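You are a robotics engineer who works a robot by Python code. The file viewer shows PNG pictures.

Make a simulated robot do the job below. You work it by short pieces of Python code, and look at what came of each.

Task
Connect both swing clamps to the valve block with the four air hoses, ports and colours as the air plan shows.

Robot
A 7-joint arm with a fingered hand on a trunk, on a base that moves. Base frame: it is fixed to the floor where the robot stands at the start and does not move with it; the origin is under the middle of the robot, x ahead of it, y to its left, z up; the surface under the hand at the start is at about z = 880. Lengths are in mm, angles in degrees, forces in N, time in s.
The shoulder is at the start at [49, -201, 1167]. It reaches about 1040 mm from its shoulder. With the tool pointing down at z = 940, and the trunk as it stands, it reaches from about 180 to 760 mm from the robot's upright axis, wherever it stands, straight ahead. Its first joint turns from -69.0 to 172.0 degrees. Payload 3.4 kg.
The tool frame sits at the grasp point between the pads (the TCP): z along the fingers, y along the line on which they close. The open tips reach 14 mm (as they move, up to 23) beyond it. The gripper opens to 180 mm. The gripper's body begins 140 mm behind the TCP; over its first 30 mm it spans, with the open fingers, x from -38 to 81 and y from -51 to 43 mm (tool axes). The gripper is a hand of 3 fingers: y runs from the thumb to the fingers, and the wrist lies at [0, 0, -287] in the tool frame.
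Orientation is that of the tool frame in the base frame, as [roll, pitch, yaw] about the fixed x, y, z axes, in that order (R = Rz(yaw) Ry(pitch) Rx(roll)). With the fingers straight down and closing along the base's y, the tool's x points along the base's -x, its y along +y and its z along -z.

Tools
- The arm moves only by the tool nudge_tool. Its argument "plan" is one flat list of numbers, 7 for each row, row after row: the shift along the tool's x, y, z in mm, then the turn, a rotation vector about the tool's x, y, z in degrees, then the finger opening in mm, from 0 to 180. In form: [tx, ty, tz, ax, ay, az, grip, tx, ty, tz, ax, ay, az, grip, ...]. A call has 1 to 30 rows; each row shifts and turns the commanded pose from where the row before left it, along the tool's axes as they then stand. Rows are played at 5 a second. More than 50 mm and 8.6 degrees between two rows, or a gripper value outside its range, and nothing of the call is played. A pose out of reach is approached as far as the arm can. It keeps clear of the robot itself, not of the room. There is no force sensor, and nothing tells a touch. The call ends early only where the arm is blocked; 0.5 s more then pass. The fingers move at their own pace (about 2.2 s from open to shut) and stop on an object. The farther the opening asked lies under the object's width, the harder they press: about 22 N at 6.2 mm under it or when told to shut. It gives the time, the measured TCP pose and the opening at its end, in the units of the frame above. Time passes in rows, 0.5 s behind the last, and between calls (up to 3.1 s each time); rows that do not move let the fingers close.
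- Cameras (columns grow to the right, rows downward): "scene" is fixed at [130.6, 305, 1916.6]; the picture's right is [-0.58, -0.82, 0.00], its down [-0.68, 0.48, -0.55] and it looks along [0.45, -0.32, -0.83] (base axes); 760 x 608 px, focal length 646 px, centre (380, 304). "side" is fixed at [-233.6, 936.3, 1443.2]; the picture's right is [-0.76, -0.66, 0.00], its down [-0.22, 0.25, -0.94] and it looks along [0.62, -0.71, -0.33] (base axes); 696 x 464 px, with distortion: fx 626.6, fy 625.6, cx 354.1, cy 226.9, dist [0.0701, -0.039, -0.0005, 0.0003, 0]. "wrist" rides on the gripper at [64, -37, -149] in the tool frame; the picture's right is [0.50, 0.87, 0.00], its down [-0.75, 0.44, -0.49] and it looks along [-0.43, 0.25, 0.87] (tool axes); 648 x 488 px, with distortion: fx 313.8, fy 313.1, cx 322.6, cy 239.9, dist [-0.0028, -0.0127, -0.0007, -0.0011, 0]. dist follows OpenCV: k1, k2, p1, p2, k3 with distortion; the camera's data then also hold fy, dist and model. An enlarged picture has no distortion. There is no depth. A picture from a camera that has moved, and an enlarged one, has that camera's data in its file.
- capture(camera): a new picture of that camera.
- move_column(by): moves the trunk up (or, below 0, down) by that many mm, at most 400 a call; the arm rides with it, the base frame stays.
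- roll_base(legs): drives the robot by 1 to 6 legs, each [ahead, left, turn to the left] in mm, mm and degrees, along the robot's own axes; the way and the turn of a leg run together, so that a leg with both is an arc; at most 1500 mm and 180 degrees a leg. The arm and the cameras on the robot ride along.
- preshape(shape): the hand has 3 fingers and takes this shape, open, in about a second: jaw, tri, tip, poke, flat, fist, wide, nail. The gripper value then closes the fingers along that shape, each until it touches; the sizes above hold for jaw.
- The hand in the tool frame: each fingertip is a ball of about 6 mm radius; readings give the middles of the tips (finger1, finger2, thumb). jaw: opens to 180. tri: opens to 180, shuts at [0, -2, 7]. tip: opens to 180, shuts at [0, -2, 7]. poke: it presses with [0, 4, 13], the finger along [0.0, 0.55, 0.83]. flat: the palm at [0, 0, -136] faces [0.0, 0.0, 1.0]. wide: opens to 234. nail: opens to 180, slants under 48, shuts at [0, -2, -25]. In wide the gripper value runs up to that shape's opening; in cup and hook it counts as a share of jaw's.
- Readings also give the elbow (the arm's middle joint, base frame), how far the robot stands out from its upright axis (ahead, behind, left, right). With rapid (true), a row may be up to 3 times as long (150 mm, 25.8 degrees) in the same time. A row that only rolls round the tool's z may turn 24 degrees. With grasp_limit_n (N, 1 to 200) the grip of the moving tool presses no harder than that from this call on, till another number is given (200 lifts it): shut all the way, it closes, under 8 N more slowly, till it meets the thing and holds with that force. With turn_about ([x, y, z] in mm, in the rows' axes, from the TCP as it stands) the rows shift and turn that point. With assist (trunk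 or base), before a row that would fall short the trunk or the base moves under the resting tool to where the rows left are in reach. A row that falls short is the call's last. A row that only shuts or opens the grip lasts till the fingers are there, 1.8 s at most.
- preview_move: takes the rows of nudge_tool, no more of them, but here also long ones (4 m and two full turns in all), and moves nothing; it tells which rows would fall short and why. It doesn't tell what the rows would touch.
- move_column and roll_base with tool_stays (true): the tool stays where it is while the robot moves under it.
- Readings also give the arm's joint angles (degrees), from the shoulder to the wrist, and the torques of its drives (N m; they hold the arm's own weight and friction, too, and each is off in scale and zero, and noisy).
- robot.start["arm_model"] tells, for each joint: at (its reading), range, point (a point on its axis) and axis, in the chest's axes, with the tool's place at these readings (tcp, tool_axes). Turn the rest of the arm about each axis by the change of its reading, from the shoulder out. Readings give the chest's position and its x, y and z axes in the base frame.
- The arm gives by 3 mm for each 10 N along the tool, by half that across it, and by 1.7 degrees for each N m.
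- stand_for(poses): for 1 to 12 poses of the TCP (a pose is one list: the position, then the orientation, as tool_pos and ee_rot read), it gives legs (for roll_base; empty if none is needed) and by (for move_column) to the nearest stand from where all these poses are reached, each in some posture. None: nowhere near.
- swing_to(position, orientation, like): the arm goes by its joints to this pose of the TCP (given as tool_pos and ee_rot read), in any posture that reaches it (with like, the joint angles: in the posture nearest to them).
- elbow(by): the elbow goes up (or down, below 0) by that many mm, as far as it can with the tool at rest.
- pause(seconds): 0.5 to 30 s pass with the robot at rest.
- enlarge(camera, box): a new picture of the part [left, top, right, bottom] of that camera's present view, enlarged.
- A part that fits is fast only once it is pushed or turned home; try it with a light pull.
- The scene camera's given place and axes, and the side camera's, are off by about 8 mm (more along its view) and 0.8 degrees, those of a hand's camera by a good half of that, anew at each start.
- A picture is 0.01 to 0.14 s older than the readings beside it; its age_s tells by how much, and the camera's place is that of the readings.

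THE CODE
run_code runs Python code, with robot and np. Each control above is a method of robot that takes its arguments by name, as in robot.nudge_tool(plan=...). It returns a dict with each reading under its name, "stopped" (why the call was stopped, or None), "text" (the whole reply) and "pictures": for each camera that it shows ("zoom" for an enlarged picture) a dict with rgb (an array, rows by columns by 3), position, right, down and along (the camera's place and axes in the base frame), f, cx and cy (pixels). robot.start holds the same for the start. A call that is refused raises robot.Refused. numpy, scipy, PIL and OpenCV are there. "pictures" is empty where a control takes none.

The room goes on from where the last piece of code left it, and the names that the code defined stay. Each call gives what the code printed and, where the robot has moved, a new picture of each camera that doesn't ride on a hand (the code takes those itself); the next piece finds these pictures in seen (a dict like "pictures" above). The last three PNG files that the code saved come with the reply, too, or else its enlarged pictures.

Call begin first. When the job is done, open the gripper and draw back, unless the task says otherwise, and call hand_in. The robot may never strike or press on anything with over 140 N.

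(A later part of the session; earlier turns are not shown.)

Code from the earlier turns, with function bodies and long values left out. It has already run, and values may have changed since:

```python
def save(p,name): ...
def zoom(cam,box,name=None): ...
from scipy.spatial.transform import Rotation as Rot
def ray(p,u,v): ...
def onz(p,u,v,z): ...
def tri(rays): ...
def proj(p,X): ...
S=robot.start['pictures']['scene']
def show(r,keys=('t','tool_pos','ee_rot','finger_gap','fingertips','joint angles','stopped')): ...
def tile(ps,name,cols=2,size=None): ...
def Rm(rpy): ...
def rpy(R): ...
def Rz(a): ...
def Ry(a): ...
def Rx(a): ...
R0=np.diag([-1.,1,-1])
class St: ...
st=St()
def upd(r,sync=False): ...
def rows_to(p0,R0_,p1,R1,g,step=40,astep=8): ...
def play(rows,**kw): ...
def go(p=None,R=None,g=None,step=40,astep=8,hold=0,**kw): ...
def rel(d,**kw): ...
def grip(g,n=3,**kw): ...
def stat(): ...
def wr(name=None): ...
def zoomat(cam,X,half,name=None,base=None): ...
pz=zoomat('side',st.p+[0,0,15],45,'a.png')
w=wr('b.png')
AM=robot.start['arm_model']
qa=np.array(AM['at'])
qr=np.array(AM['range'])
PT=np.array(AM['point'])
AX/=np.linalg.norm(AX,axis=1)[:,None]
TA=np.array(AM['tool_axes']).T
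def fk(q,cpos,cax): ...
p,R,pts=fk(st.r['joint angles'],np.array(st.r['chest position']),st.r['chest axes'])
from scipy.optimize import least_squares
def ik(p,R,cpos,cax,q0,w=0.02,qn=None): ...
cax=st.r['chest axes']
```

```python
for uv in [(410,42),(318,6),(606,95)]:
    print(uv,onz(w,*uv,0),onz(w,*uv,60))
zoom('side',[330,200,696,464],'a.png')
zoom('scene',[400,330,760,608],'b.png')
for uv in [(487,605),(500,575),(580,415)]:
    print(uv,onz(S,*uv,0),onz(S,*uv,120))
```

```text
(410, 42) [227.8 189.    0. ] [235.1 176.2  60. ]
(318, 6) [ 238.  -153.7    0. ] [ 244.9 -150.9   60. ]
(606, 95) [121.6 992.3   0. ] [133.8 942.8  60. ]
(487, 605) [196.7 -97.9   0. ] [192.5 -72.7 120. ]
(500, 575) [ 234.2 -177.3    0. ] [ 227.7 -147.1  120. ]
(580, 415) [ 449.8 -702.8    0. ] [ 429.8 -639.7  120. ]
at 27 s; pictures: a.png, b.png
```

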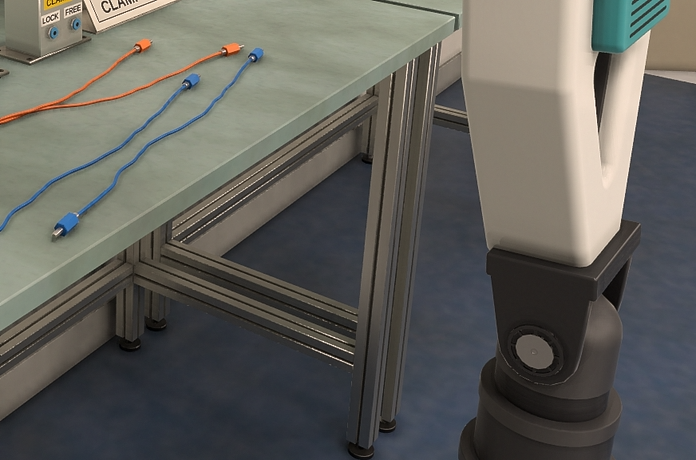

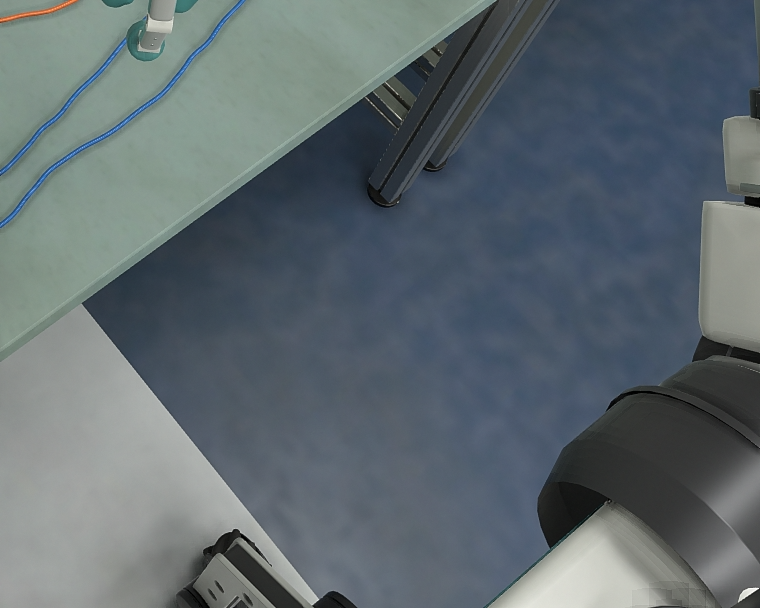

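```python
r=upd(robot.move_column(by=130),True); stat()
def chest(): return np.array(st.r['chest position']),st.r['chest axes']
Rt=Rz(30)@R0
q,e=ik(np.array([520,-150,1200.]),Rt,*chest(),np.array([92,43,-97,78,-90,80,90.]))
print(q,e)
try:
    r=upd(robot.swing_to(position=[520,-150,1200],orientation=list(rpy(Rt)),like=[float(x) for x in q]),True); stat(); print(r['text'])
except robot.Refused as ex: print(ex)
```

```text
t 29.2 p [ 441.1  -67.8 1325.6] rpy [178.9   4.  169.2] err [0. 0. 0.] [0. 0. 0.] gap 18.6 tips [[14.2, 7.7, 6.9], [-14.3, 7.9, 7.7], [0.1, -15.9, 7.4]] q [-50.7, 147.1, 85.4, 92.0, -60.4, 102.7, 161.9]
[ 121.3   40.8 -106.9   89.1  -67.4   94.1  105.7] 0.007286025840847429
t 36.5 p [ 520.4 -149.5 1200.1] rpy [ 179.6   -0.1 -149.9] err [0. 0. 0.] [0. 0. 0.] gap 19.1 tips [[14.2, 7.7, 6.9], [-14.3, 7.9, 7.7], [0.1, -15.9, 7.4]] q [119.6, 40.5, -104.2, 89.0, -68.5, 95.5, 106.7]
t: 36.5
tool_pos: [520.4, -149.5, 1200.1]
ee_rot: [179.6, -0.1, -149.9]
finger_gap: 19.1
shape: jaw
fingertips: [[14.2, 7.7, 6.9], [-14.3, 7.9, 7.7], [0.1, -15.9, 7.4]]
joint angles: [119.6, 40.5, -104.2, 89.0, -68.5, 95.5, 106.7]
joint torques: [17.23, -4.38, 10.61, -4.23, 1.0, 0.06, 0.12]
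elbow: [300.7, -426.2, 1443.4]
trunk travel left (down, up): [-405.0, 137.0]
robot x, y, heading: [-1.0, 0.4, 0.1]
stands out: [619.0, 256.0, 239.0, 513.0]
chest position: [8.7, -4.8, 1298.7]
chest axes: [[0.9999, 0.0001, -0.0163], [0.0, 1.0, 0.0041], [0.0163, -0.0041, 0.9999]]
at 36 s; pictures: scene, side
```

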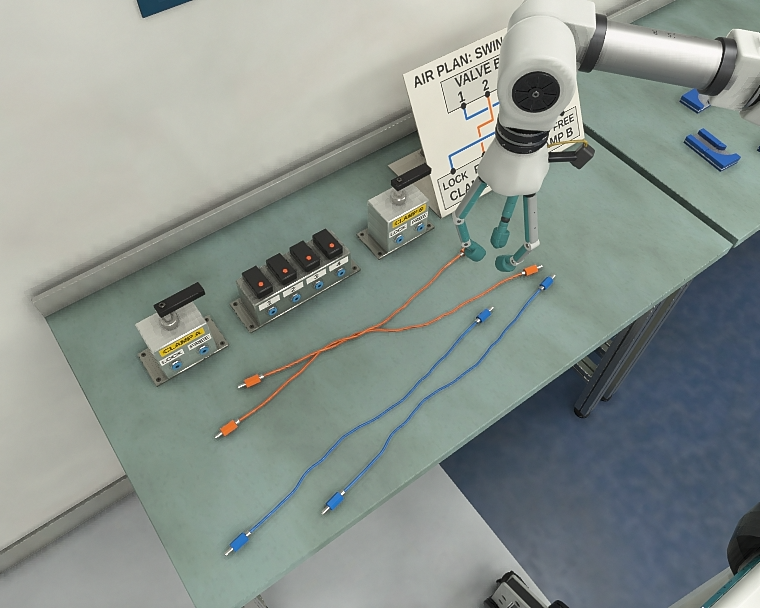

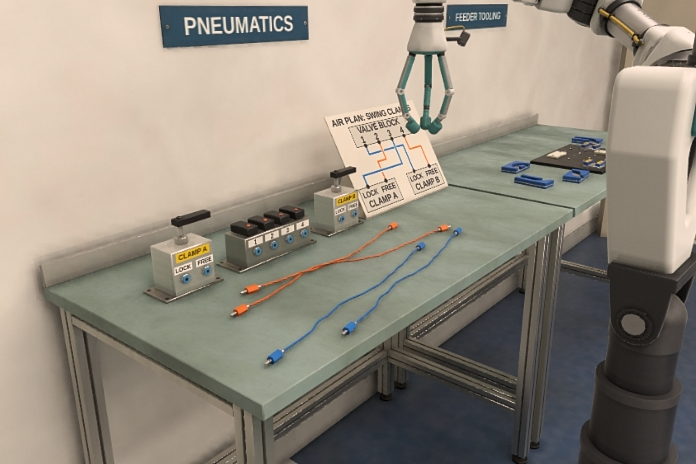

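```python
r=upd(robot.roll_base(legs=[[120,200,0]]),True); print(r['text'])
go([640,25,1080],Rz(30)@R0,g=150,hold=3); stat()
w=wr('a.png')
```

```text
t: 39.1
tool_pos: [643.9, 64.9, 1202.0]
ee_rot: [180.0, 0.0, -149.7]
finger_gap: 19.1
shape: jaw
fingertips: [[14.2, 7.7, 6.9], [-14.3, 7.9, 7.7], [0.1, -15.9, 7.4]]
joint angles: [119.7, 40.3, -104.1, 89.0, -68.5, 95.5, 106.7]
joint torques: [16.42, -2.39, 9.95, -4.6, 0.98, 0.03, 0.07]
elbow: [425.5, -218.0, 1444.2]
trunk travel left (down, up): [-406.0, 137.0]
robot x, y, heading: [126.6, 207.4, 0.1]
stands out: [619.0, 288.0, 268.0, 506.0]
chest position: [130.5, 209.3, 1299.7]
chest axes: [[0.9999, 0.0009, -0.0163], [-0.0009, 1.0, -0.0007], [0.0163, 0.0007, 0.9999]]
t 41.0 p [ 638.4   17.5 1079.2] rpy [ 179.8    0.  -149.7] err [-1.6 -7.5 -0.8] [0.2 0.1 0.3] gap 149.5 tips [[70.0, 41.2, 7.1], [-69.4, 40.4, 7.0], [-0.5, -81.1, 7.9]] q [111.3, 47.7, -108.6, 96.5, -76.8, 85.4, 105.8]
at 41 s; pictures: scene, side, a.png
```

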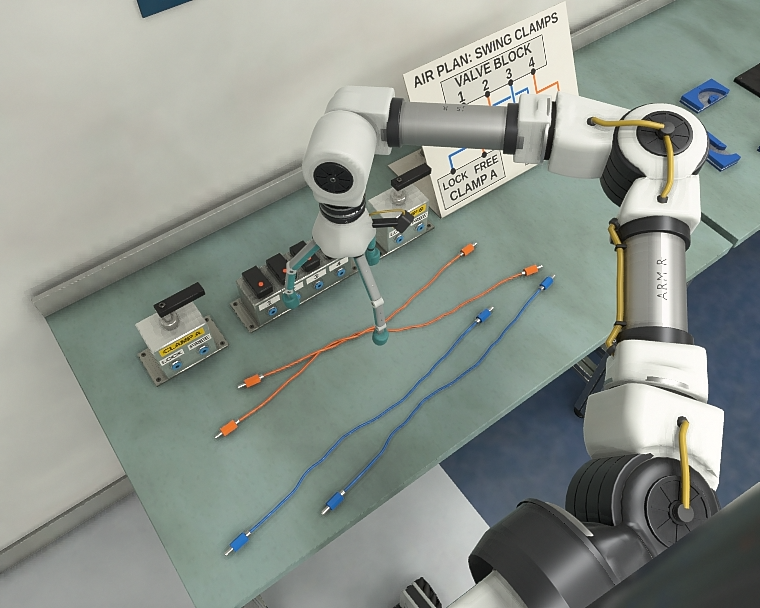

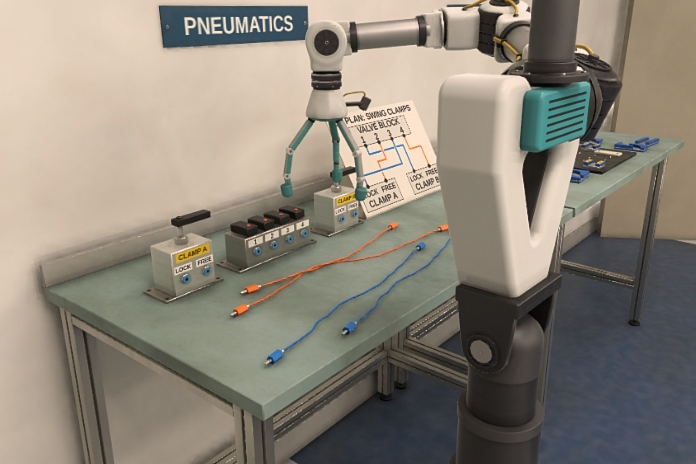

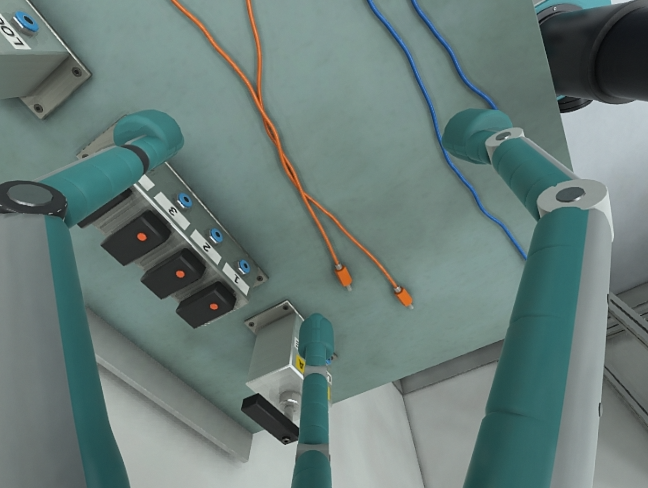

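```python
upd(robot.pause(seconds=0.5),True); stat()
def Rtool(yaw,tilt=0,tdir=0):
    # yaw about base z from R0; then lean: fingers point toward base direction tdir by tilt
    return Rz(tdir)@Ry(-tilt)@Rz(-tdir)@Rz(yaw)@R0
go([650,40,1000],Rtool(-30,20),hold=1); stat()
w=wr('a.png')
z=zoomat('wrist',[765,51,920],54,'b.png',base=w)
z=zoomat('wrist',[685,194,888],54,'c.png',base=w)
```

```text
t 41.5 p [ 639.4   19.2 1078.9] rpy [ 179.8    0.  -149.7] err [0. 0. 0.] [0. 0. 0.] gap 149.5 tips [[70.0, 41.2, 7.1], [-69.4, 40.4, 7.0], [-0.5, -81.1, 7.9]] q [111.2, 47.5, -108.6, 96.4, -76.8, 85.4, 106.0]
t 44.4 p [ 649.    40.3 1000.1] rpy [169.7  17.  148.1] err [-1.   0.3  0.1] [ 0.1  0.2 -0.3] gap 149.5 tips [[70.0, 41.2, 7.1], [-69.4, 40.4, 7.0], [-0.5, -81.1, 7.9]] q [57.3, 46.9, -49.0, 115.2, -122.0, 101.1, 172.6]
at 44 s; pictures: scene, side, a.png, b.png, c.png
```

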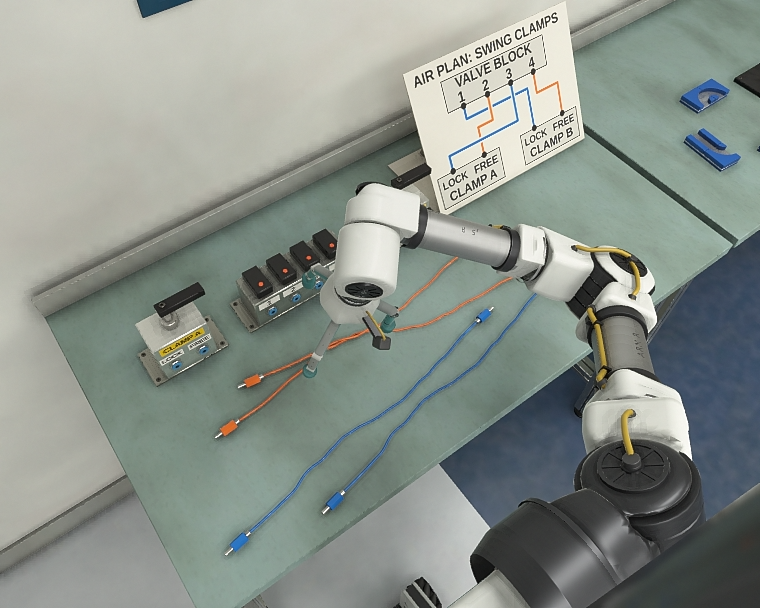

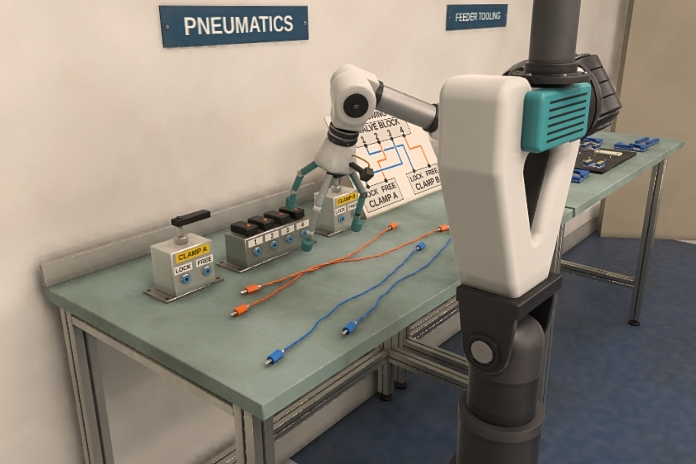

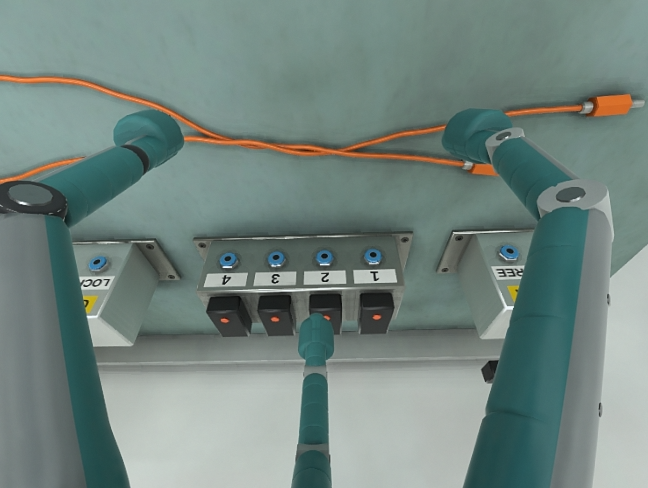

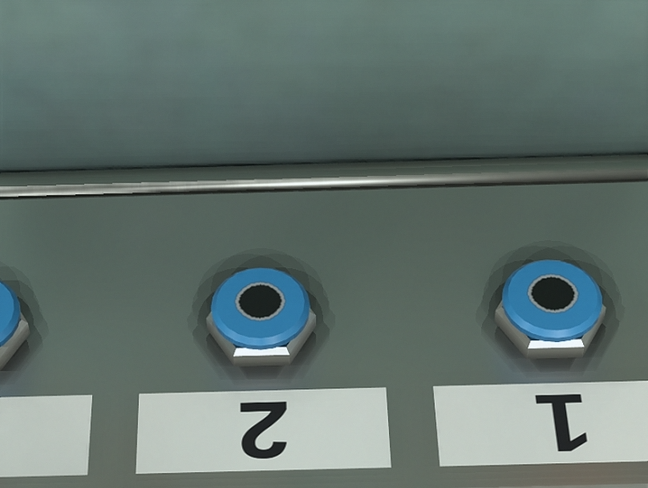

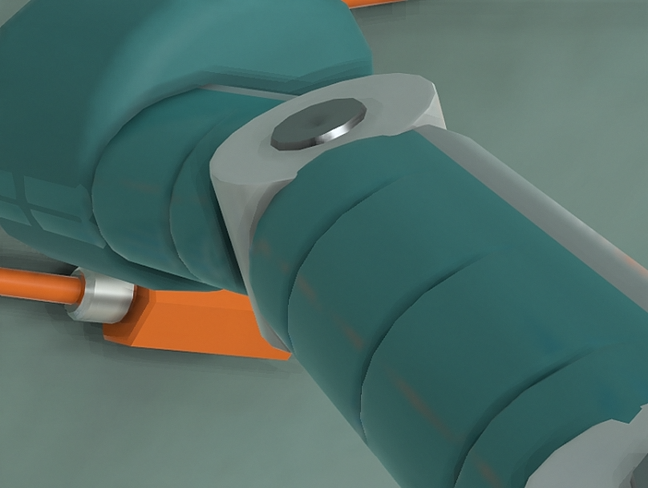

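```python
from scipy import ndimage as ndi
PORT={'AL':[765,290,920],'AF':[765,240,920],'1':[765,101,920],'2':[765,51,920],'3':[765,1,920],'4':[765,-49,920],'BL':[765,-188,920],'BF':[765,-238,920]}
PORT={k:np.array(v,float) for k,v in PORT.items()}
def bores(p):
    im=p['rgb'].astype(int); r_,g_,b_=im[...,0],im[...,1],im[...,2]
    m=(b_>r_+35)&(b_>g_+8)&(b_>80)
    m=ndi.binary_opening(m,iterations=1)
    lab,n=ndi.label(m); out=[]
    for i,sl in enumerate(ndi.find_objects(lab)):
        c=lab[sl]==i+1
        if c.sum()<150: continue
        h=ndi.binary_fill_holes(c)&~c
        hl,hn=ndi.label(h)
        if hn==0: continue
        sz=ndi.sum(h,hl,range(1,hn+1)); k=np.argmax(sz)
        if sz[k]<0.1*c.sum() or sz[k]>0.6*c.sum(): continue
        yy,xx=np.nonzero(hl==k+1)
        out.append((xx.mean()+sl[1].start,yy.mean()+sl[0].start,sz[k]))
    return out
def camdata(p): return {k:v for k,v in p.items() if k!='rgb'}
OBS=[]
def survey():
    w=wr(); got=[]
    for k,X in PORT.items():
        u,v=proj(w,X)
        if not(15<u<633 and 15<v<473) or (X-w['position'])@w['along']<50 or np.linalg.norm(X-w['position'])>480: continue
        z=zoomat('wrist',X,54,base=w); uv=proj(z,X)
        b=[x for x in bores(z) if np.hypot(x[0]-uv[0],x[1]-uv[1])<z['f']*20/np.linalg.norm(X-w['position'])]
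        if len(b)==1:
            OBS.append(dict(k=k,cam=camdata(z),uv=b[0][:2],tp=st.p.copy(),tR=st.R.copy(),view=survey.n)); got.append(k)
    survey.n+=1
    return got
survey.n=0
print(survey(), st.r['elbow'])
for P,yaw,tilt in [([620,40,1000],0,10),([600,-30,1000],30,0),([640,-160,1020],20,10),([600,-200,990],-20,15),([620,-100,1060],60,15)]:
    go(P,Rtool(yaw,tilt),hold=2); print(st.p-st.cp,st.r['joint angles'],st.r['elbow'],survey())
```

```text
['1', '2', '3', '4', 'BL'] [394.0, -255.5, 1166.2]
[-2.3  0.9 -0.9] [61.3, 46.5, -52.8, 111.3, -112.7, 104.6, 143.5] [401.0, -254.5, 1179.2] ['AL', 'AF', '1', '2', '3', '4']
[-0.3 -0.2 -2.4] [64.8, 54.9, -57.4, 104.9, -101.8, 103.8, 105.1] [373.8, -292.4, 1210.4] []
[-1.2  1.8 -1.8] [61.5, 69.8, -51.9, 101.9, -102.7, 93.3, 97.5] [295.2, -342.3, 1241.1] []
[-2.   0.8 -2.2] [51.1, 83.3, -50.6, 110.0, -101.0, 77.9, 136.0] [216.3, -371.5, 1270.8] ['BL', 'BF']
[-1.8 -0.7 -1.6] [63.8, 68.4, -50.1, 113.2, -103.7, 95.7, 69.3] [306.4, -341.5, 1245.5] []
at 53 s; pictures: scene, side, 107_zoom.png, 108_zoom.png, 109_zoom.png
```

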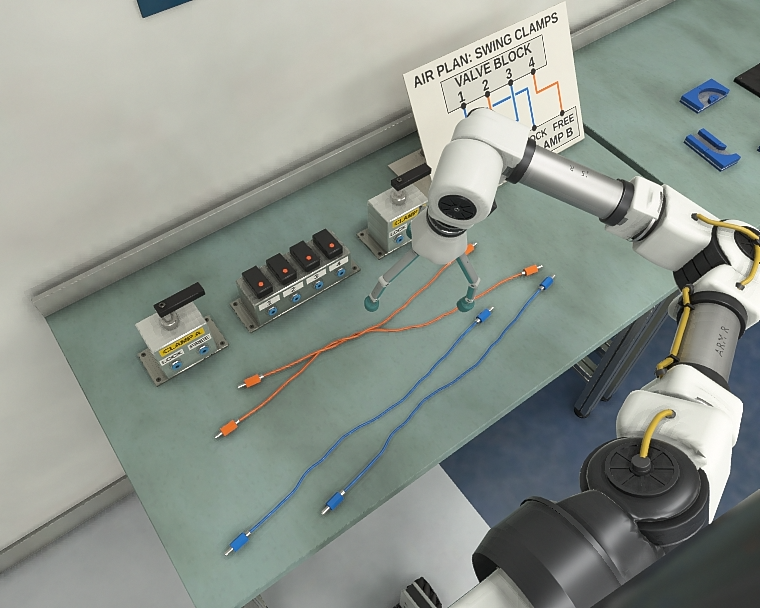

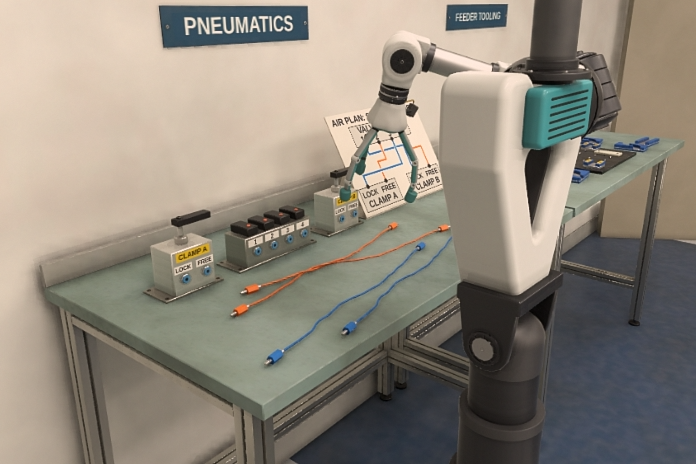

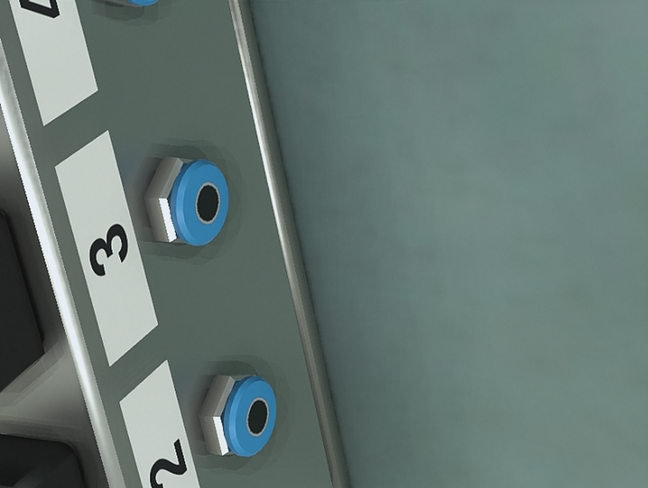

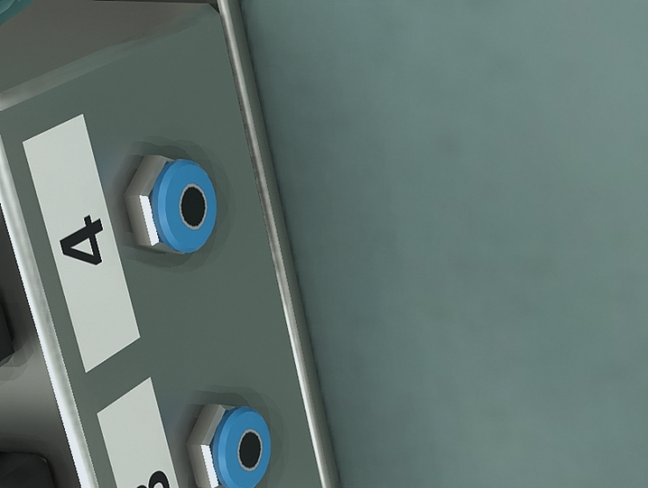

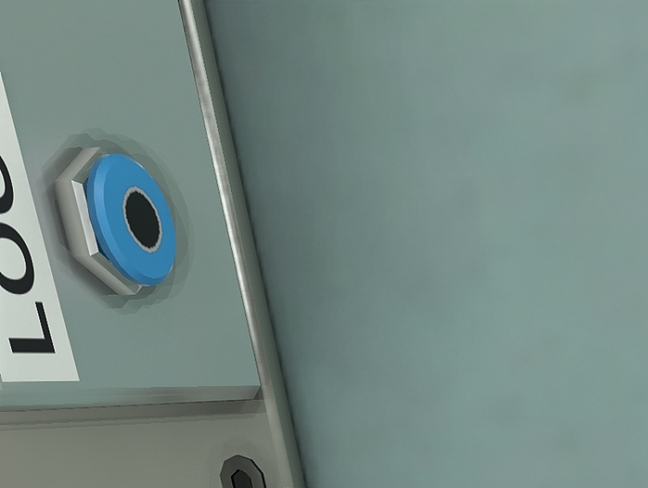

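```python
for k in PORT:
    o=[ray(x['cam'],*x['uv']) for x in OBS if x['k']==k]
    if len(o)>1: print(k,*tri(o))
for x in OBS:
    o,d=ray(x['cam'],*x['uv']); print(x['view'],x['k'],onz(x['cam'],*x['uv'],925))
w=wr(); z=zoomat('wrist',PORT['BL'],54,base=w); print(bores(z),proj(z,PORT['BL']),onz(z,*bores(z)[0][:2],925))
```

```text
1 [773.9  88.8 924.7] [0.8 0.8]
2 [774.8  40.6 925.5] [0.9 0.9]
3 [775.7  -7.4 926.1] [1. 1.]
4 [776.3 -55.  927.1] [1. 1.]
BL [ 789.2 -197.2  919.3] [0.4 0.4]
0 1 [772.2  88.3 925. ]
0 2 [774.   40.2 925. ]
0 3 [775.7  -7.9 925. ]
0 4 [777.5 -56.1 925. ]
0 BL [ 782.3 -190.8  925. ]
1 AL [767.6 273.2 925. ]
1 AF [769.6 223.2 925. ]
1 1 [774.7  89.3 925. ]
1 2 [776.6  41.1 925. ]
1 3 [778.4  -7.2 925. ]
1 4 [780.3 -55.5 925. ]
4 BL [ 779.6 -197.6  925. ]
4 BF [ 781.4 -247.6  925. ]
[(np.float64(141.93368857312018), np.float64(219.16163410301954), np.float64(1689.0))] [325.3 247.1] [ 791.9 -191.8  925. ]
at 53 s; pictures: 112_zoom.png
```

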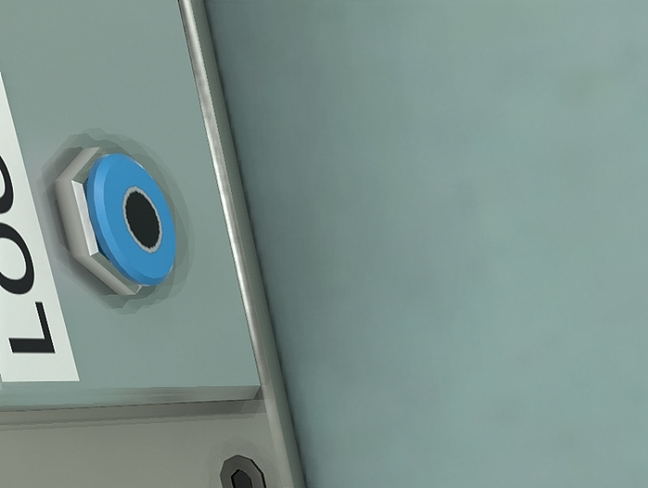

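```python
PORT.update({k:np.array(v,float) for k,v in {'AL':[772,275,922],'AF':[773,225,922],'1':[777,89,922],'2':[778,41,922],'3':[779,-8,922],'4':[780,-57,922],'BL':[786,-195,922],'BF':[787,-245,922]}.items()})
print(survey())
for P,yaw,tilt in [([650,-200,1030],30,0),([620,-130,980],-10,0),([640,-40,1040],100,0),([650,30,1060],150,-10),([650,100,1000],60,0),([640,150,990],30,0),([640,230,1000],30,5),([650,200,1040],110,0),([600,180,980],10,0),([620,40,980],30,0)]:
    go(P,Rtool(yaw,tilt),hold=2); print(st.p-st.cp,st.r['joint angles'],st.r['elbow'],survey())
    if st.bad: break
wr('a.png');
```

```text
['1', '2', '3', '4', 'BL']
[-2.3  1.   0.8] [64.7, 64.7, -51.1, 87.6, -102.3, 104.1, 78.0] [324.2, -328.8, 1237.9] ['1', '4', 'BL', 'BF']
[-2.5  1.9 -1.1] [59.3, 63.1, -53.0, 97.8, -102.8, 99.9, 129.6] [326.9, -326.3, 1217.1] ['1', '2', '3', 'BL', 'BF']
[ 0.7  0.5 -0.7] [74.6, 52.7, -62.8, 96.5, -98.6, 105.3, 30.6] [401.0, -283.8, 1242.9] ['3', '4']
[-1.3  1.1  0.5] [88.7, 41.5, -81.0, 83.7, -85.6, 104.7, -16.6] [453.2, -225.1, 1294.2] []
[ 0.   0.8 -1.4] [85.0, 38.1, -83.5, 93.1, -94.5, 93.1, 85.0] [468.5, -203.0, 1270.4] ['AL', 'AF', '2']
[0.1 0.8 0.2] [83.7, 31.9, -83.2, 92.3, -96.0, 93.5, 120.4] [490.0, -166.1, 1263.1] ['AL', 'AF', '1', '2']
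[0.7 0.1 0.5] [85.6, 22.4, -84.1, 91.3, -99.3, 92.3, 128.8] [511.0, -109.5, 1271.9] ['AL', 'AF', '1']
[-1.3  0.4 -1.2] [89.2, 24.6, -83.6, 86.7, -92.1, 95.8, 42.3] [508.9, -123.0, 1294.5] ['AF']
[ 0.3  1.6 -1.9] [82.4, 29.8, -84.2, 97.8, -96.9, 92.7, 147.7] [494.4, -153.9, 1255.6] ['AL', 'AF', '1']
[-0.7  0.9 -2. ] [81.9, 47.9, -83.2, 100.7, -96.1, 91.3, 112.5] [422.7, -256.8, 1261.4] ['AF', '1', '2', '3']
at 74 s; pictures: scene, side, a.png
```

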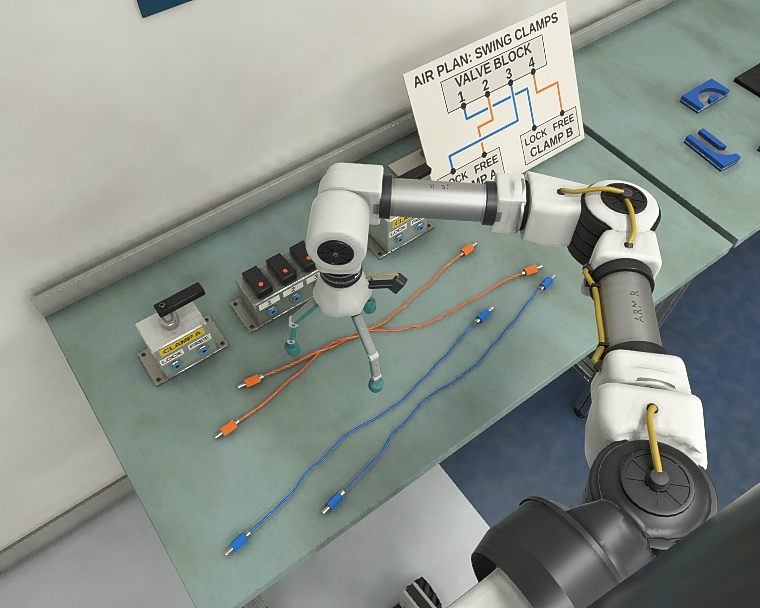

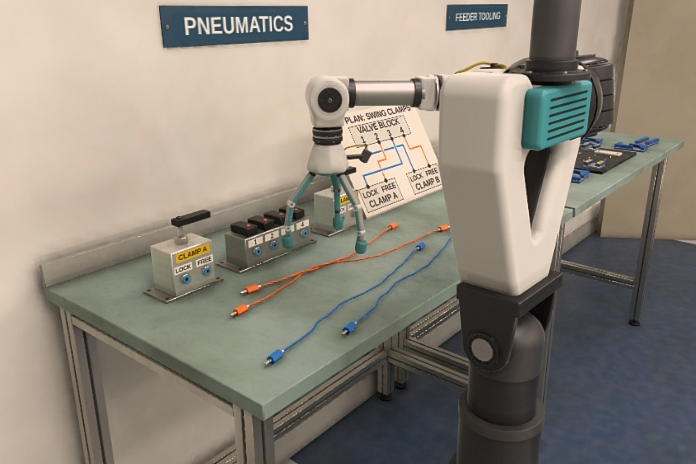

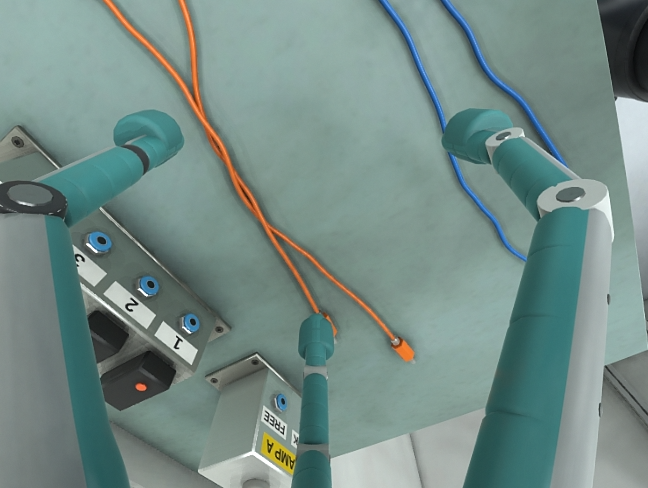

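```python
KEYS=list(PORT)
def corr(cam,c):
    Rc=np.array([cam['right'],cam['down'],cam['along']]).T
    R2=Rc@Rot.from_rotvec(np.radians(c[3:6])).as_matrix()
    o=dict(cam); o['position']=np.array(cam['position'])+Rc@c[:3]; o['right'],o['down'],o['along']=R2.T
    return o
def res(x,usef=False):
    c=x[:6];P=x[7:].reshape(-1,3);out=[]
    for o in OBS:
        cam=corr(o['cam'],c); X=P[KEYS.index(o['k'])]
        if usef: cam['f']=cam['f']*(1+x[6])
        out+=list((proj(cam,X)-o['uv'])/cam['f']*np.linalg.norm(X-cam['position']))
    return np.r_[out,c[:3]/10,c[3:]/1,x[6]]
x0=np.r_[np.zeros(7),np.array([PORT[k] for k in KEYS]).ravel()]
np.set_printoptions(precision=2)
for usef in (True,False):
    s=least_squares(res,x0,args=(usef,)); print(s.x[:6],s.x[6],np.sqrt(np.mean(s.fun[:-7]**2))); print(s.x[7:].reshape(-1,3))
for o,r_ in zip(OBS,s.fun[:-7].reshape(-1,2)): print(o['view'],o['k'],r_,end=' | ')
print()
for o in OBS[::6]:
    Rc=np.array([o['cam']['right'],o['cam']['down'],o['cam']['along']]).T
    print(o['tR'].T@(o['cam']['position']-o['tp']), rpy(o['tR'].T@Rc), o['cam']['f'])
```

```text
[ 4.87  0.72 -4.49 -0.11 -0.02  0.25] 0.013272651063985418 0.7228393043031079
[[ 776.84  288.38  917.78]
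 [ 777.98  235.71  918.14]
 [ 781.41   95.97  918.97]
 [ 782.02   45.79  920.44]
 [ 783.8    -3.47  919.69]
 [ 786.1   -53.79  918.87]
 [ 789.64 -192.29  919.69]
 [ 793.51 -244.53  917.31]]
[ 5.16  2.12 -1.69  0.05 -0.03  0.22] 9.532134708299492e-21 0.7410474063313075
[[ 776.6   288.6   918.9 ]
 [ 777.67  235.83  919.33]
 [ 781.4    96.41  919.87]
 [ 782.13   46.27  921.1 ]
 [ 783.65   -3.25  920.63]
 [ 785.8   -53.73  919.99]
 [ 789.26 -192.25  920.98]
 [ 793.75 -244.38  918.11]]
0 1 [ 1.4  -0.54] | 0 2 [ 1.13 -0.06] | 0 3 [ 1.38 -0.38] | 0 4 [ 0.96 -0.54] | 0 BL [ 0.8  -0.16] | 1 AL [-0.53  0.56] | 1 AF [-0.51  0.39] | 1 1 [-0.39  0.24] | 1 2 [-0.62  0.48] | 1 3 [-0.23  0.18] | 1 4 [-0.85 -0.26] | 4 BL [0.06 0.48] | 4 BF [ 0.19 -0.32] | 6 1 [0.3  0.24] | 6 2 [0.23 0.81] | 6 3 [0.52 0.72] | 6 4 [ 0.12 -0.29] | 6 BL [ 0.1  -0.52] | 7 1 [0.98 1.1 ] | 7 4 [0.75 0.6 ] | 7 BL [1.01 0.74] | 7 BF [-0.14  0.65] | 8 1 [-1.42 -1.42] | 8 2 [-0.72 -0.53] | 8 3 [-0.53 -0.77] | 8 BL [-1.39 -0.39] | 8 BF [-0.42 -0.36] | 9 3 [-0.11  0.51] | 9 4 [-0.14 -0.44] | 11 AL [ 0.71 -1.53] | 11 AF [ 0.92 -1.31] | 11 2 [0.99 0.18] | 12 AL [ 0.67 -0.06] | 12 AF [ 0.67 -0.21] | 12 1 [0.77 0.02] | 12 2 [ 0.21 -0.14] | 13 AL [-0.8   0.16] | 13 AF [-0.92 -0.22] | 13 1 [-1.38 -0.51] | 14 AF [-0.34  0.79] | 15 AL [0.94 1.11] | 15 AF [0.83 0.89] | 15 1 [1.04 0.77] | 16 AF [-0.95  0.23] | 16 1 [-1.2 -0.1] | 16 2 [-1.61  0.  ] | 16 3 [-1.54 -0.44] | 
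[  64.    -37.75 -149.08] [-29.47  -0.1   60.02] 1858.7
[  62.9   -37.55 -149.42] [-29.47   0.1   59.84] 1843.0
[  64.6   -37.48 -150.24] [-29.42   0.13  60.04] 1880.8
[  64.46  -37.3  -146.76] [-29.48  -0.    59.93] 1860.8
[  64.65  -36.73 -150.02] [-29.56   0.05  60.02] 1841.1
[  64.69  -36.57 -151.24] [-29.52  -0.13  59.83] 1852.8
[  66.3   -36.26 -149.93] [-29.52  -0.    60.06] 1880.8
[  64.85  -37.54 -150.42] [-29.33  -0.03  60.1 ] 1836.9
at 74 s; pictures: none, as the robot has not moved
```

```python
VW=sorted(set(o['view'] for o in OBS))
def ports_from(x):
    # x: x0,y0,z,yaw, then y-offsets and x-offsets
    c,s_=np.cos(np.radians(x[3])),np.sin(np.radians(x[3])); R=np.array([[c,-s_,0],[s_,c,0],[0,0,1]])
    L={'1':[0,1.5*x[4],0],'2':[0,.5*x[4],0],'3':[0,-.5*x[4],0],'4':[0,-1.5*x[4],0],
       'AL':[x[5],x[6]+x[9]/2,x[10]],'AF':[x[5],x[6]-x[9]/2,x[10]],'BL':[x[7],x[8]+x[9]/2,x[10]],'BF':[x[7],x[8]-x[9]/2,x[10]]}
    return {k:x[:3]+R@np.array(v) for k,v in L.items()}
def res2(x):
    c=x[:6];P=ports_from(x[6:17]);dv=x[17:].reshape(-1,6);out=[]
    for o in OBS:
        cam=corr(corr(o['cam'],c),dv[VW.index(o['view'])]); X=P[o['k']]
        out+=list((proj(cam,X)-o['uv'])/cam['f']*np.linalg.norm(X-cam['position'])/0.1)
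    return np.r_[out,c[:3]/5,c[3:]/.5,(dv/[.8,.8,.8,.08,.08,.08]).ravel()]
x0=np.r_[5,2,-2,0,0,.2,783,21,920,1.7,50,0,240,0,-240,52,0,np.zeros(6*len(VW))]
s=least_squares(res2,x0); print(s.x[:6],s.x[6:17],np.sqrt(np.mean(s.fun[:2*len(OBS)]**2))*.1)
cov=np.linalg.inv(s.jac.T@s.jac); print(np.sqrt(np.diag(cov))[:17]); print(s.x[17:].reshape(-1,6).std(0))
CW=s.x[:6].copy(); PORT=ports_from(s.x[6:17]); PYAW=s.x[9]; print(PORT)
go([640,250,980],Rtool(120),g=90,hold=2); stat()
w=corr(wr('a.png'),CW)
z=zoomat('wrist',[640,268,888],54,'b.png',base=w); zz=corr(z,CW)
```

```text
[ 4.65  1.93 -1.45  0.07  0.03  0.19] [ 783.77   21.37  919.69    1.79   49.91    0.1   239.93    0.03 -239.75   52.01   -0.07] 0.02656945382050003
[0.5  1.21 1.81 0.07 0.08 0.09 0.56 0.52 2.14 0.11 0.09 0.24 0.47 0.22 0.43 0.12 0.22]
[0.48 0.38 0.65 0.04 0.05 0.05]
{'1': array([781.43,  96.2 , 919.69]), '2': array([782.99,  46.31, 919.69]), '3': array([784.55,  -3.57, 919.69]), '4': array([786.11, -53.45, 919.69]), 'AL': array([775.55, 287.17, 919.62]), 'AF': array([777.17, 235.19, 919.62]), 'BL': array([ 790.49, -192.27,  919.62]), 'BF': array([ 792.12, -244.25,  919.62])}
t 77.4 p [641.2 250.2 977.6] rpy [179.7   0.1 -60.2] err [ 1.2  0.2 -2.4] [-0.06  0.31 -0.2 ] gap 88.9 tips [[44.7, 25.4, 7.0], [-44.1, 24.5, 7.1], [-0.2, -50.9, 6.5]] q [84.9, 18.3, -86.8, 83.6, -95.6, 90.9, 35.3]
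at 77 s; pictures: scene, side, a.png, b.png
```

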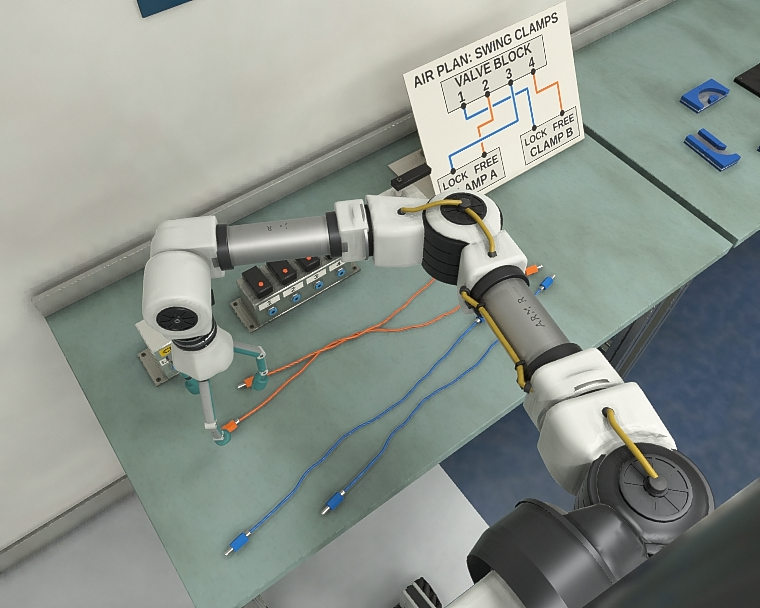

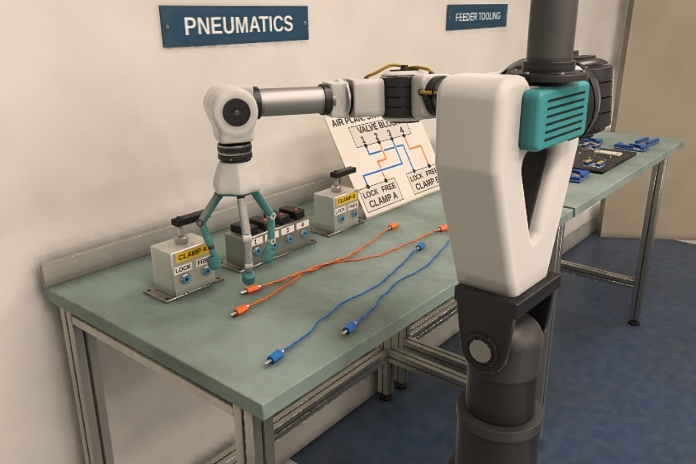

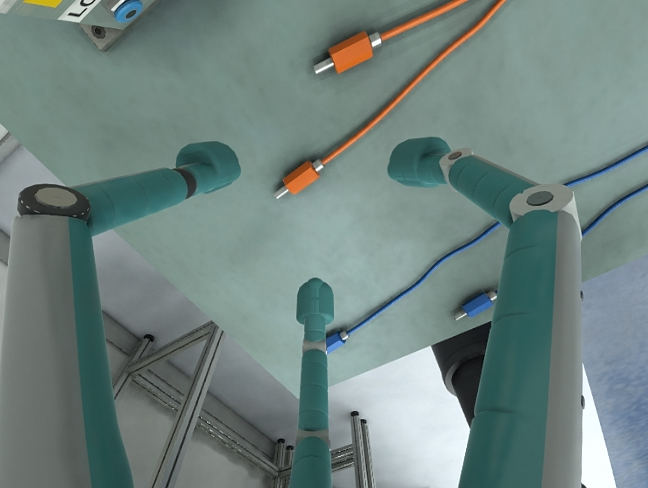

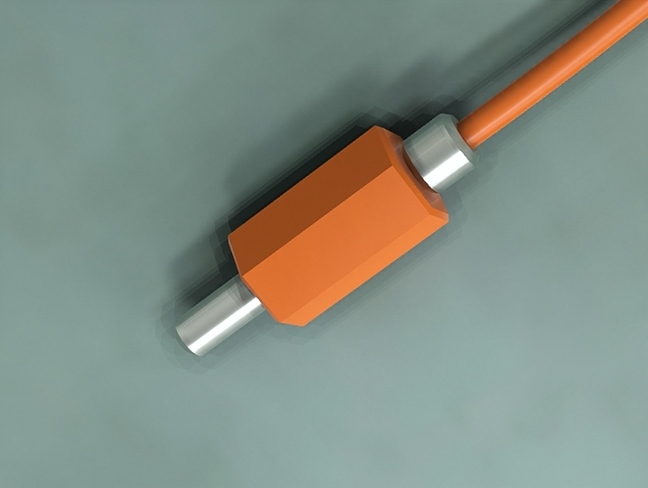

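```python
def wz(X,half=54,name=None,base=None):
    b=base or corr(wr(),CW)
    return corr(zoomat('wrist',X,half,name,base=b),CW)
PV=[zz]
c0=onz(zz,338,226,888); print(c0)
for P,yaw in [([c0[0],c0[1],935],120),([c0[0]-10,c0[1],945],60),([c0[0]-10,c0[1],945],180),([c0[0]-10,c0[1],945],240)]:
    go(P,Rtool(yaw),hold=3); upd(robot.pause(seconds=0.5)); stat()
    PV.append(wz(c0,60))
tile(PV[1:],'a.png',2)
```

```text
[641.27 264.82 888.  ]
t 78.9 p [644.2 266.8 933.9] rpy [179.8   0.1 -60.2] err [ 2.93  1.98 -1.1 ] [-0.01  0.22 -0.2 ] gap 88.9 tips [[44.7, 25.4, 7.0], [-44.1, 24.5, 7.1], [-0.2, -50.9, 6.5]] q [81.8, 15.8, -88.6, 80.6, -98.3, 87.7, 35.2]
t 81.7 p [634.  266.9 944.2] rpy [ 180.     0.1 -120.4] err [ 2.73  2.08 -0.8 ] [ 0.09 -0.05 -0.4 ] gap 88.9 tips [[44.7, 25.4, 7.0], [-44.1, 24.5, 7.1], [-0.2, -50.9, 6.5]] q [81.4, 16.5, -86.8, 83.4, -99.3, 89.4, 97.1]
t 85.9 p [630.6 267.8 944.4] rpy [-180.     0.3   -0.3] err [-0.67  2.98 -0.6 ] [ 0.   0.3 -0.3] gap 88.9 tips [[44.7, 25.4, 7.0], [-44.1, 24.5, 7.1], [-0.2, -50.9, 6.5]] q [84.1, 16.4, -90.6, 83.3, -96.1, 86.9, -22.5]
t 89.0 p [632.1 266.6 944. ] rpy [-179.9   -0.1   59.7] err [ 0.83  1.78 -1.  ] [ 0.14  0.04 -0.3 ] gap 88.9 tips [[44.7, 25.4, 7.0], [-44.1, 24.5, 7.1], [-0.2, -50.9, 6.5]] q [85.0, 16.4, -92.0, 83.3, -95.2, 85.7, -82.5]
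at 89 s; pictures: scene, side, a.png
```

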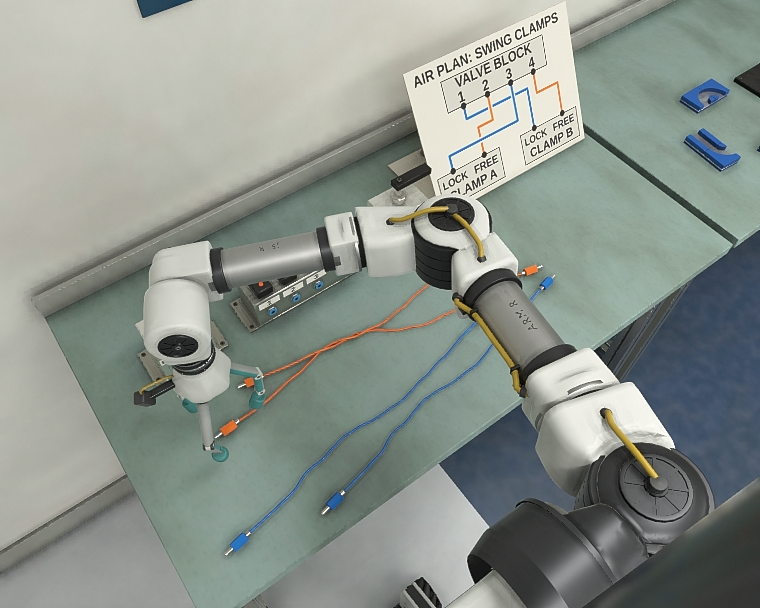

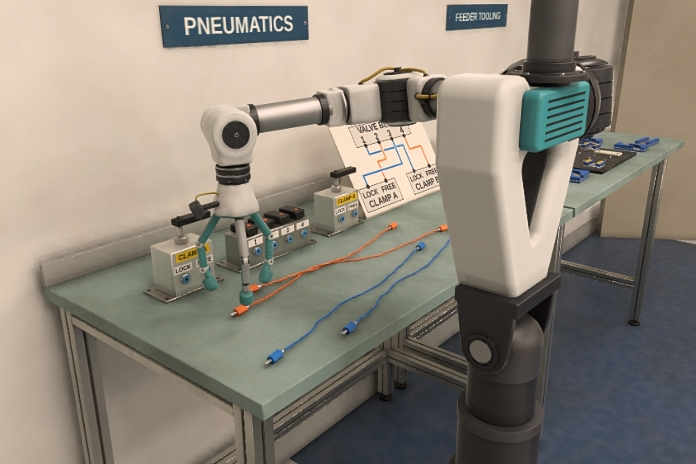

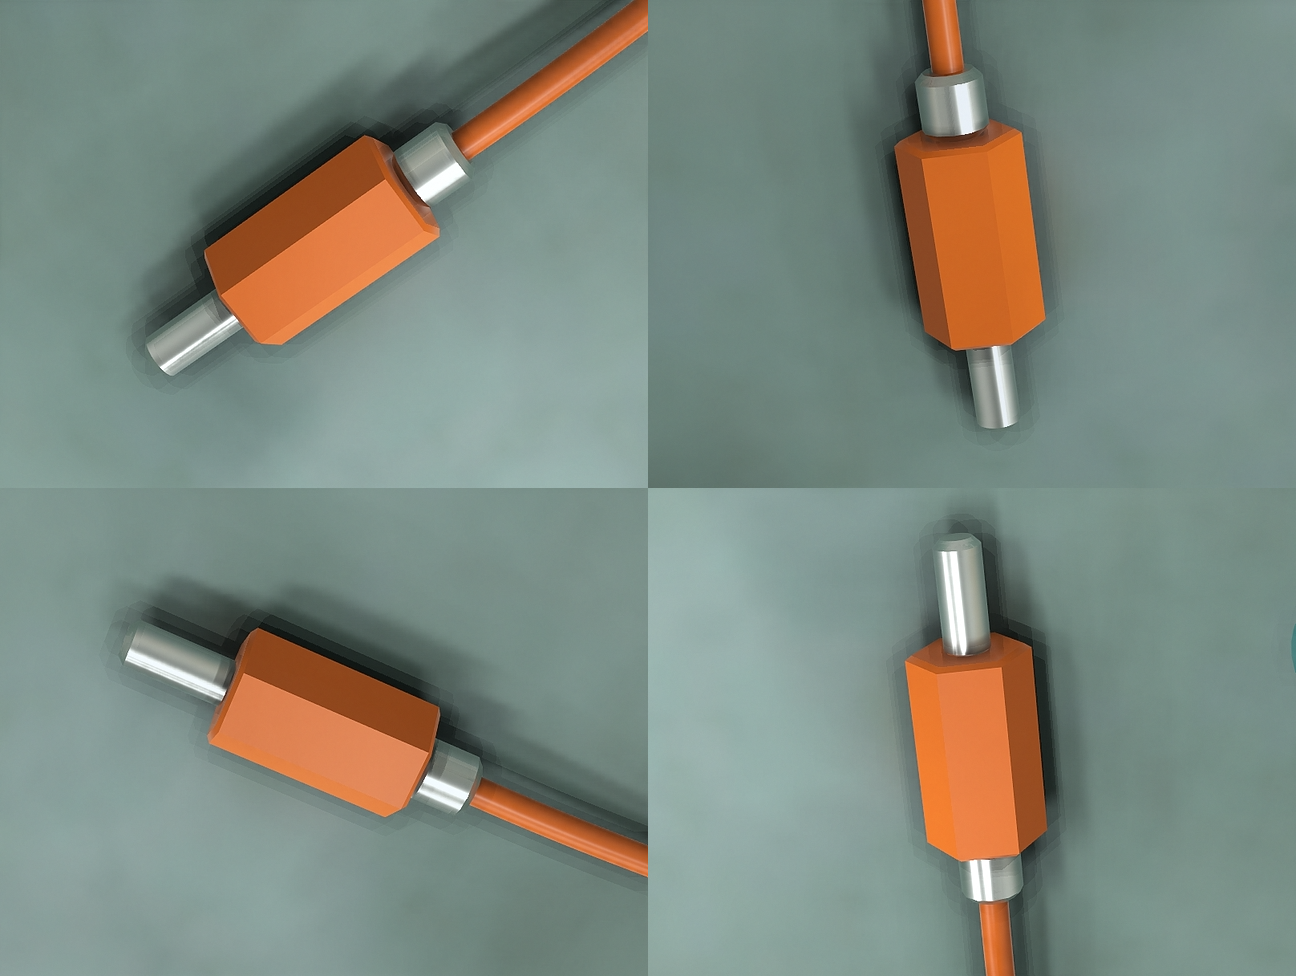

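```python
# plug frame: x toward stem tip, origin at hex middle, z up (a flat on top). vertex k at angle 60k from +y
def hv(k,x,Rc): return np.array([x,Rc*np.cos(np.radians(60*k)),Rc*np.sin(np.radians(60*k))])
man={1:[(3,(366,136),(205,254)),(2,(386,180),(222,297)),(1,(422,227),(258,340)),(0,(439,234),(279,345))],
     2:[(3,(895-648,144),(924-648,333)),(2,(921-648,160),(950-648,348)),(1,(986-648,152),(1011-648,341)),(0,(1022-648,133),(1045-648,320))],
     4:[(0,(928-648,843-488),(906-648,662-488)),(1,(957-648,859-488),(939-648,673-488)),(2,(1018-648,854-488),(1002-648,667-488)),(3,(1047-648,830-488),(1033-648,646-488))],
     3:[(3,(439,707-488),(259,629-488)),(2,(430,753-488),(245,673-488)),(1,(407,808-488),(220,728-488)),(0,(387,817-488),(208,741-488))]}
def res3(x,flip):
    R=Rm(x[3:6]);out=[];dv=x[8:].reshape(-1,3)
    for j,(vi,L) in enumerate(man.items()):
        cam=dict(PV[vi]);cam['position']=cam['position']+dv[j]
        for k,ur,uf in L:
            kk=3-k if flip[j] else k
            out+=list(proj(cam,x[:3]+R@hv(kk,-x[7],x[6]))-ur)+list(proj(cam,x[:3]+R@hv(kk,x[7],x[6]))-uf)
    return np.r_[out,dv.ravel()/.8]
import itertools
best=min(((least_squares(res3,np.r_[c0,0,0,100,8.5,13,np.zeros(12)],args=(fl,)),fl) for fl in [(0,0,0,0),(1,1,1,1),(0,0,0,1),(1,1,1,0)]),key=lambda t:t[0].cost)
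s=best[0];print(best[1],s.x[:8],s.x[8:],np.sqrt(np.mean(s.fun**2)))
PP=s.x[:3].copy();PR=Rm(s.x[3:6])
def axpt(cam,uv,P,R):
    o,d=ray(cam,*uv);a=R[:,0]
    A=np.array([a,-d]).T;t=np.linalg.lstsq(A,o-P,rcond=None)[0];return t[0],np.linalg.norm(P+a*t[0]-o-d*t[1])
for j,vi,uvs in [(2,4,[(958-648,539-488),(935-648,548-488),(982-648,545-488),(943-648,650-488),(990-648,647-488),(961-648,880-488),(1023-648,876-488),(980-648,930-488),(1010-648,930-488)]),(1,2,[(946-648,76),(916-648,100),(987-648,100)])]:
    cam=dict(PV[vi]);cam['position']=cam['position']+s.x[8:].reshape(-1,3)[j]
    for uv in uvs: print(vi,uv,np.array(axpt(cam,uv,PP,PR)))
```

```text
(0, 0, 0, 0) [641.8  264.47 888.55   0.62  -0.45  95.65   7.77  12.37] [ 0.38 -0.4   0.68  0.58  0.56  0.6  -0.58  0.96 -1.03 -0.39 -1.12 -0.25] 1.2244274717370227
4 (310, 51) [26.52  0.05]
4 (287, 60) [25.77  2.81]
4 (334, 57) [25.51  2.86]
4 (295, 162) [13.16  3.16]
4 (342, 159) [12.9   2.69]
4 (313, 392) [-18.29   4.04]
4 (375, 388) [-18.63   4.25]
4 (332, 442) [-26.02   2.21]
4 (362, 442) [-26.48   1.84]
2 (298, 76) [-20.15   0.3 ]
2 (268, 100) [-17.8    4.33]
2 (339, 100) [-16.66   4.24]
at 89 s; pictures: none, as the robot has not moved
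```

```python
go([600,270,960],Rtool(180)); go([570,270,960],Rtool(120),g=20,hold=6)
go([570,270,912],hold=2); stat()
ims=[]
for zc in (908,905,903,901,899,897):
    go([570,270,zc],hold=2); print(zc,st.p,st.p-st.cp,st.r['fingertips'],st.r['joint torques'])
    if zc in (908,903,899,897): ims.append(zoomat('side',[570,270,912],45))
    if st.p[2]-st.cp[2]>2.5: break
tile(ims,'a.png',2)
```

```text
t 95.1 p [570.5 270.8 910.5] rpy [180.    0.1 -60.2] err [ 0.5  0.8 -1.5] [ 0.09  0.05 -0.2 ] gap 20.0 tips [[14.0, 8.3, 6.8], [-14.3, 7.9, 7.1], [-0.6, -16.7, 7.7]] q [79.9, 17.6, -91.4, 93.2, -100.7, 86.0, 46.4]
908 [570.6 269.  906.5] [ 0.6 -1.  -1.5] [[14.0, 8.3, 6.8], [-14.3, 7.9, 7.1], [-0.6, -16.7, 7.7]] [17.84, -1.32, 11.03, 2.3, 0.97, -0.03, 0.13]
905 [570.4 270.8 902.7] [ 0.4  0.8 -2.3] [[14.0, 8.3, 6.8], [-14.3, 7.9, 7.1], [-0.6, -16.7, 7.7]] [17.98, -0.12, 10.94, 2.09, 0.96, -0.06, 0.0]
903 [570.4 272.  901.1] [ 0.4  2.  -1.9] [[14.0, 8.3, 6.8], [-14.3, 7.9, 7.1], [-0.6, -16.7, 7.7]] [17.91, -1.23, 11.0, 1.74, 1.03, 0.0, 0.05]
901 [569.9 269.6 898.6] [-0.1 -0.4 -2.4] [[14.0, 8.3, 6.8], [-14.3, 7.9, 7.1], [-0.6, -16.7, 7.7]] [17.78, 0.1, 10.92, 2.09, 1.01, -0.02, 0.09]
899 [569.3 270.  897.1] [-0.7  0.  -1.9] [[14.0, 8.3, 6.8], [-14.3, 7.9, 7.1], [-0.6, -16.7, 7.7]] [17.9, -0.13, 10.86, 2.0, 0.95, -0.01, 0.11]
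897 [570.3 270.2 896.1] [ 0.3  0.2 -0.9] [[14.0, 8.3, 6.8], [-14.3, 7.9, 7.1], [-0.6, -16.7, 7.7]] [18.34, -1.21, 11.01, 2.52, 1.03, 0.08, 0.13]
at 99 s; pictures: scene, side, a.png
```

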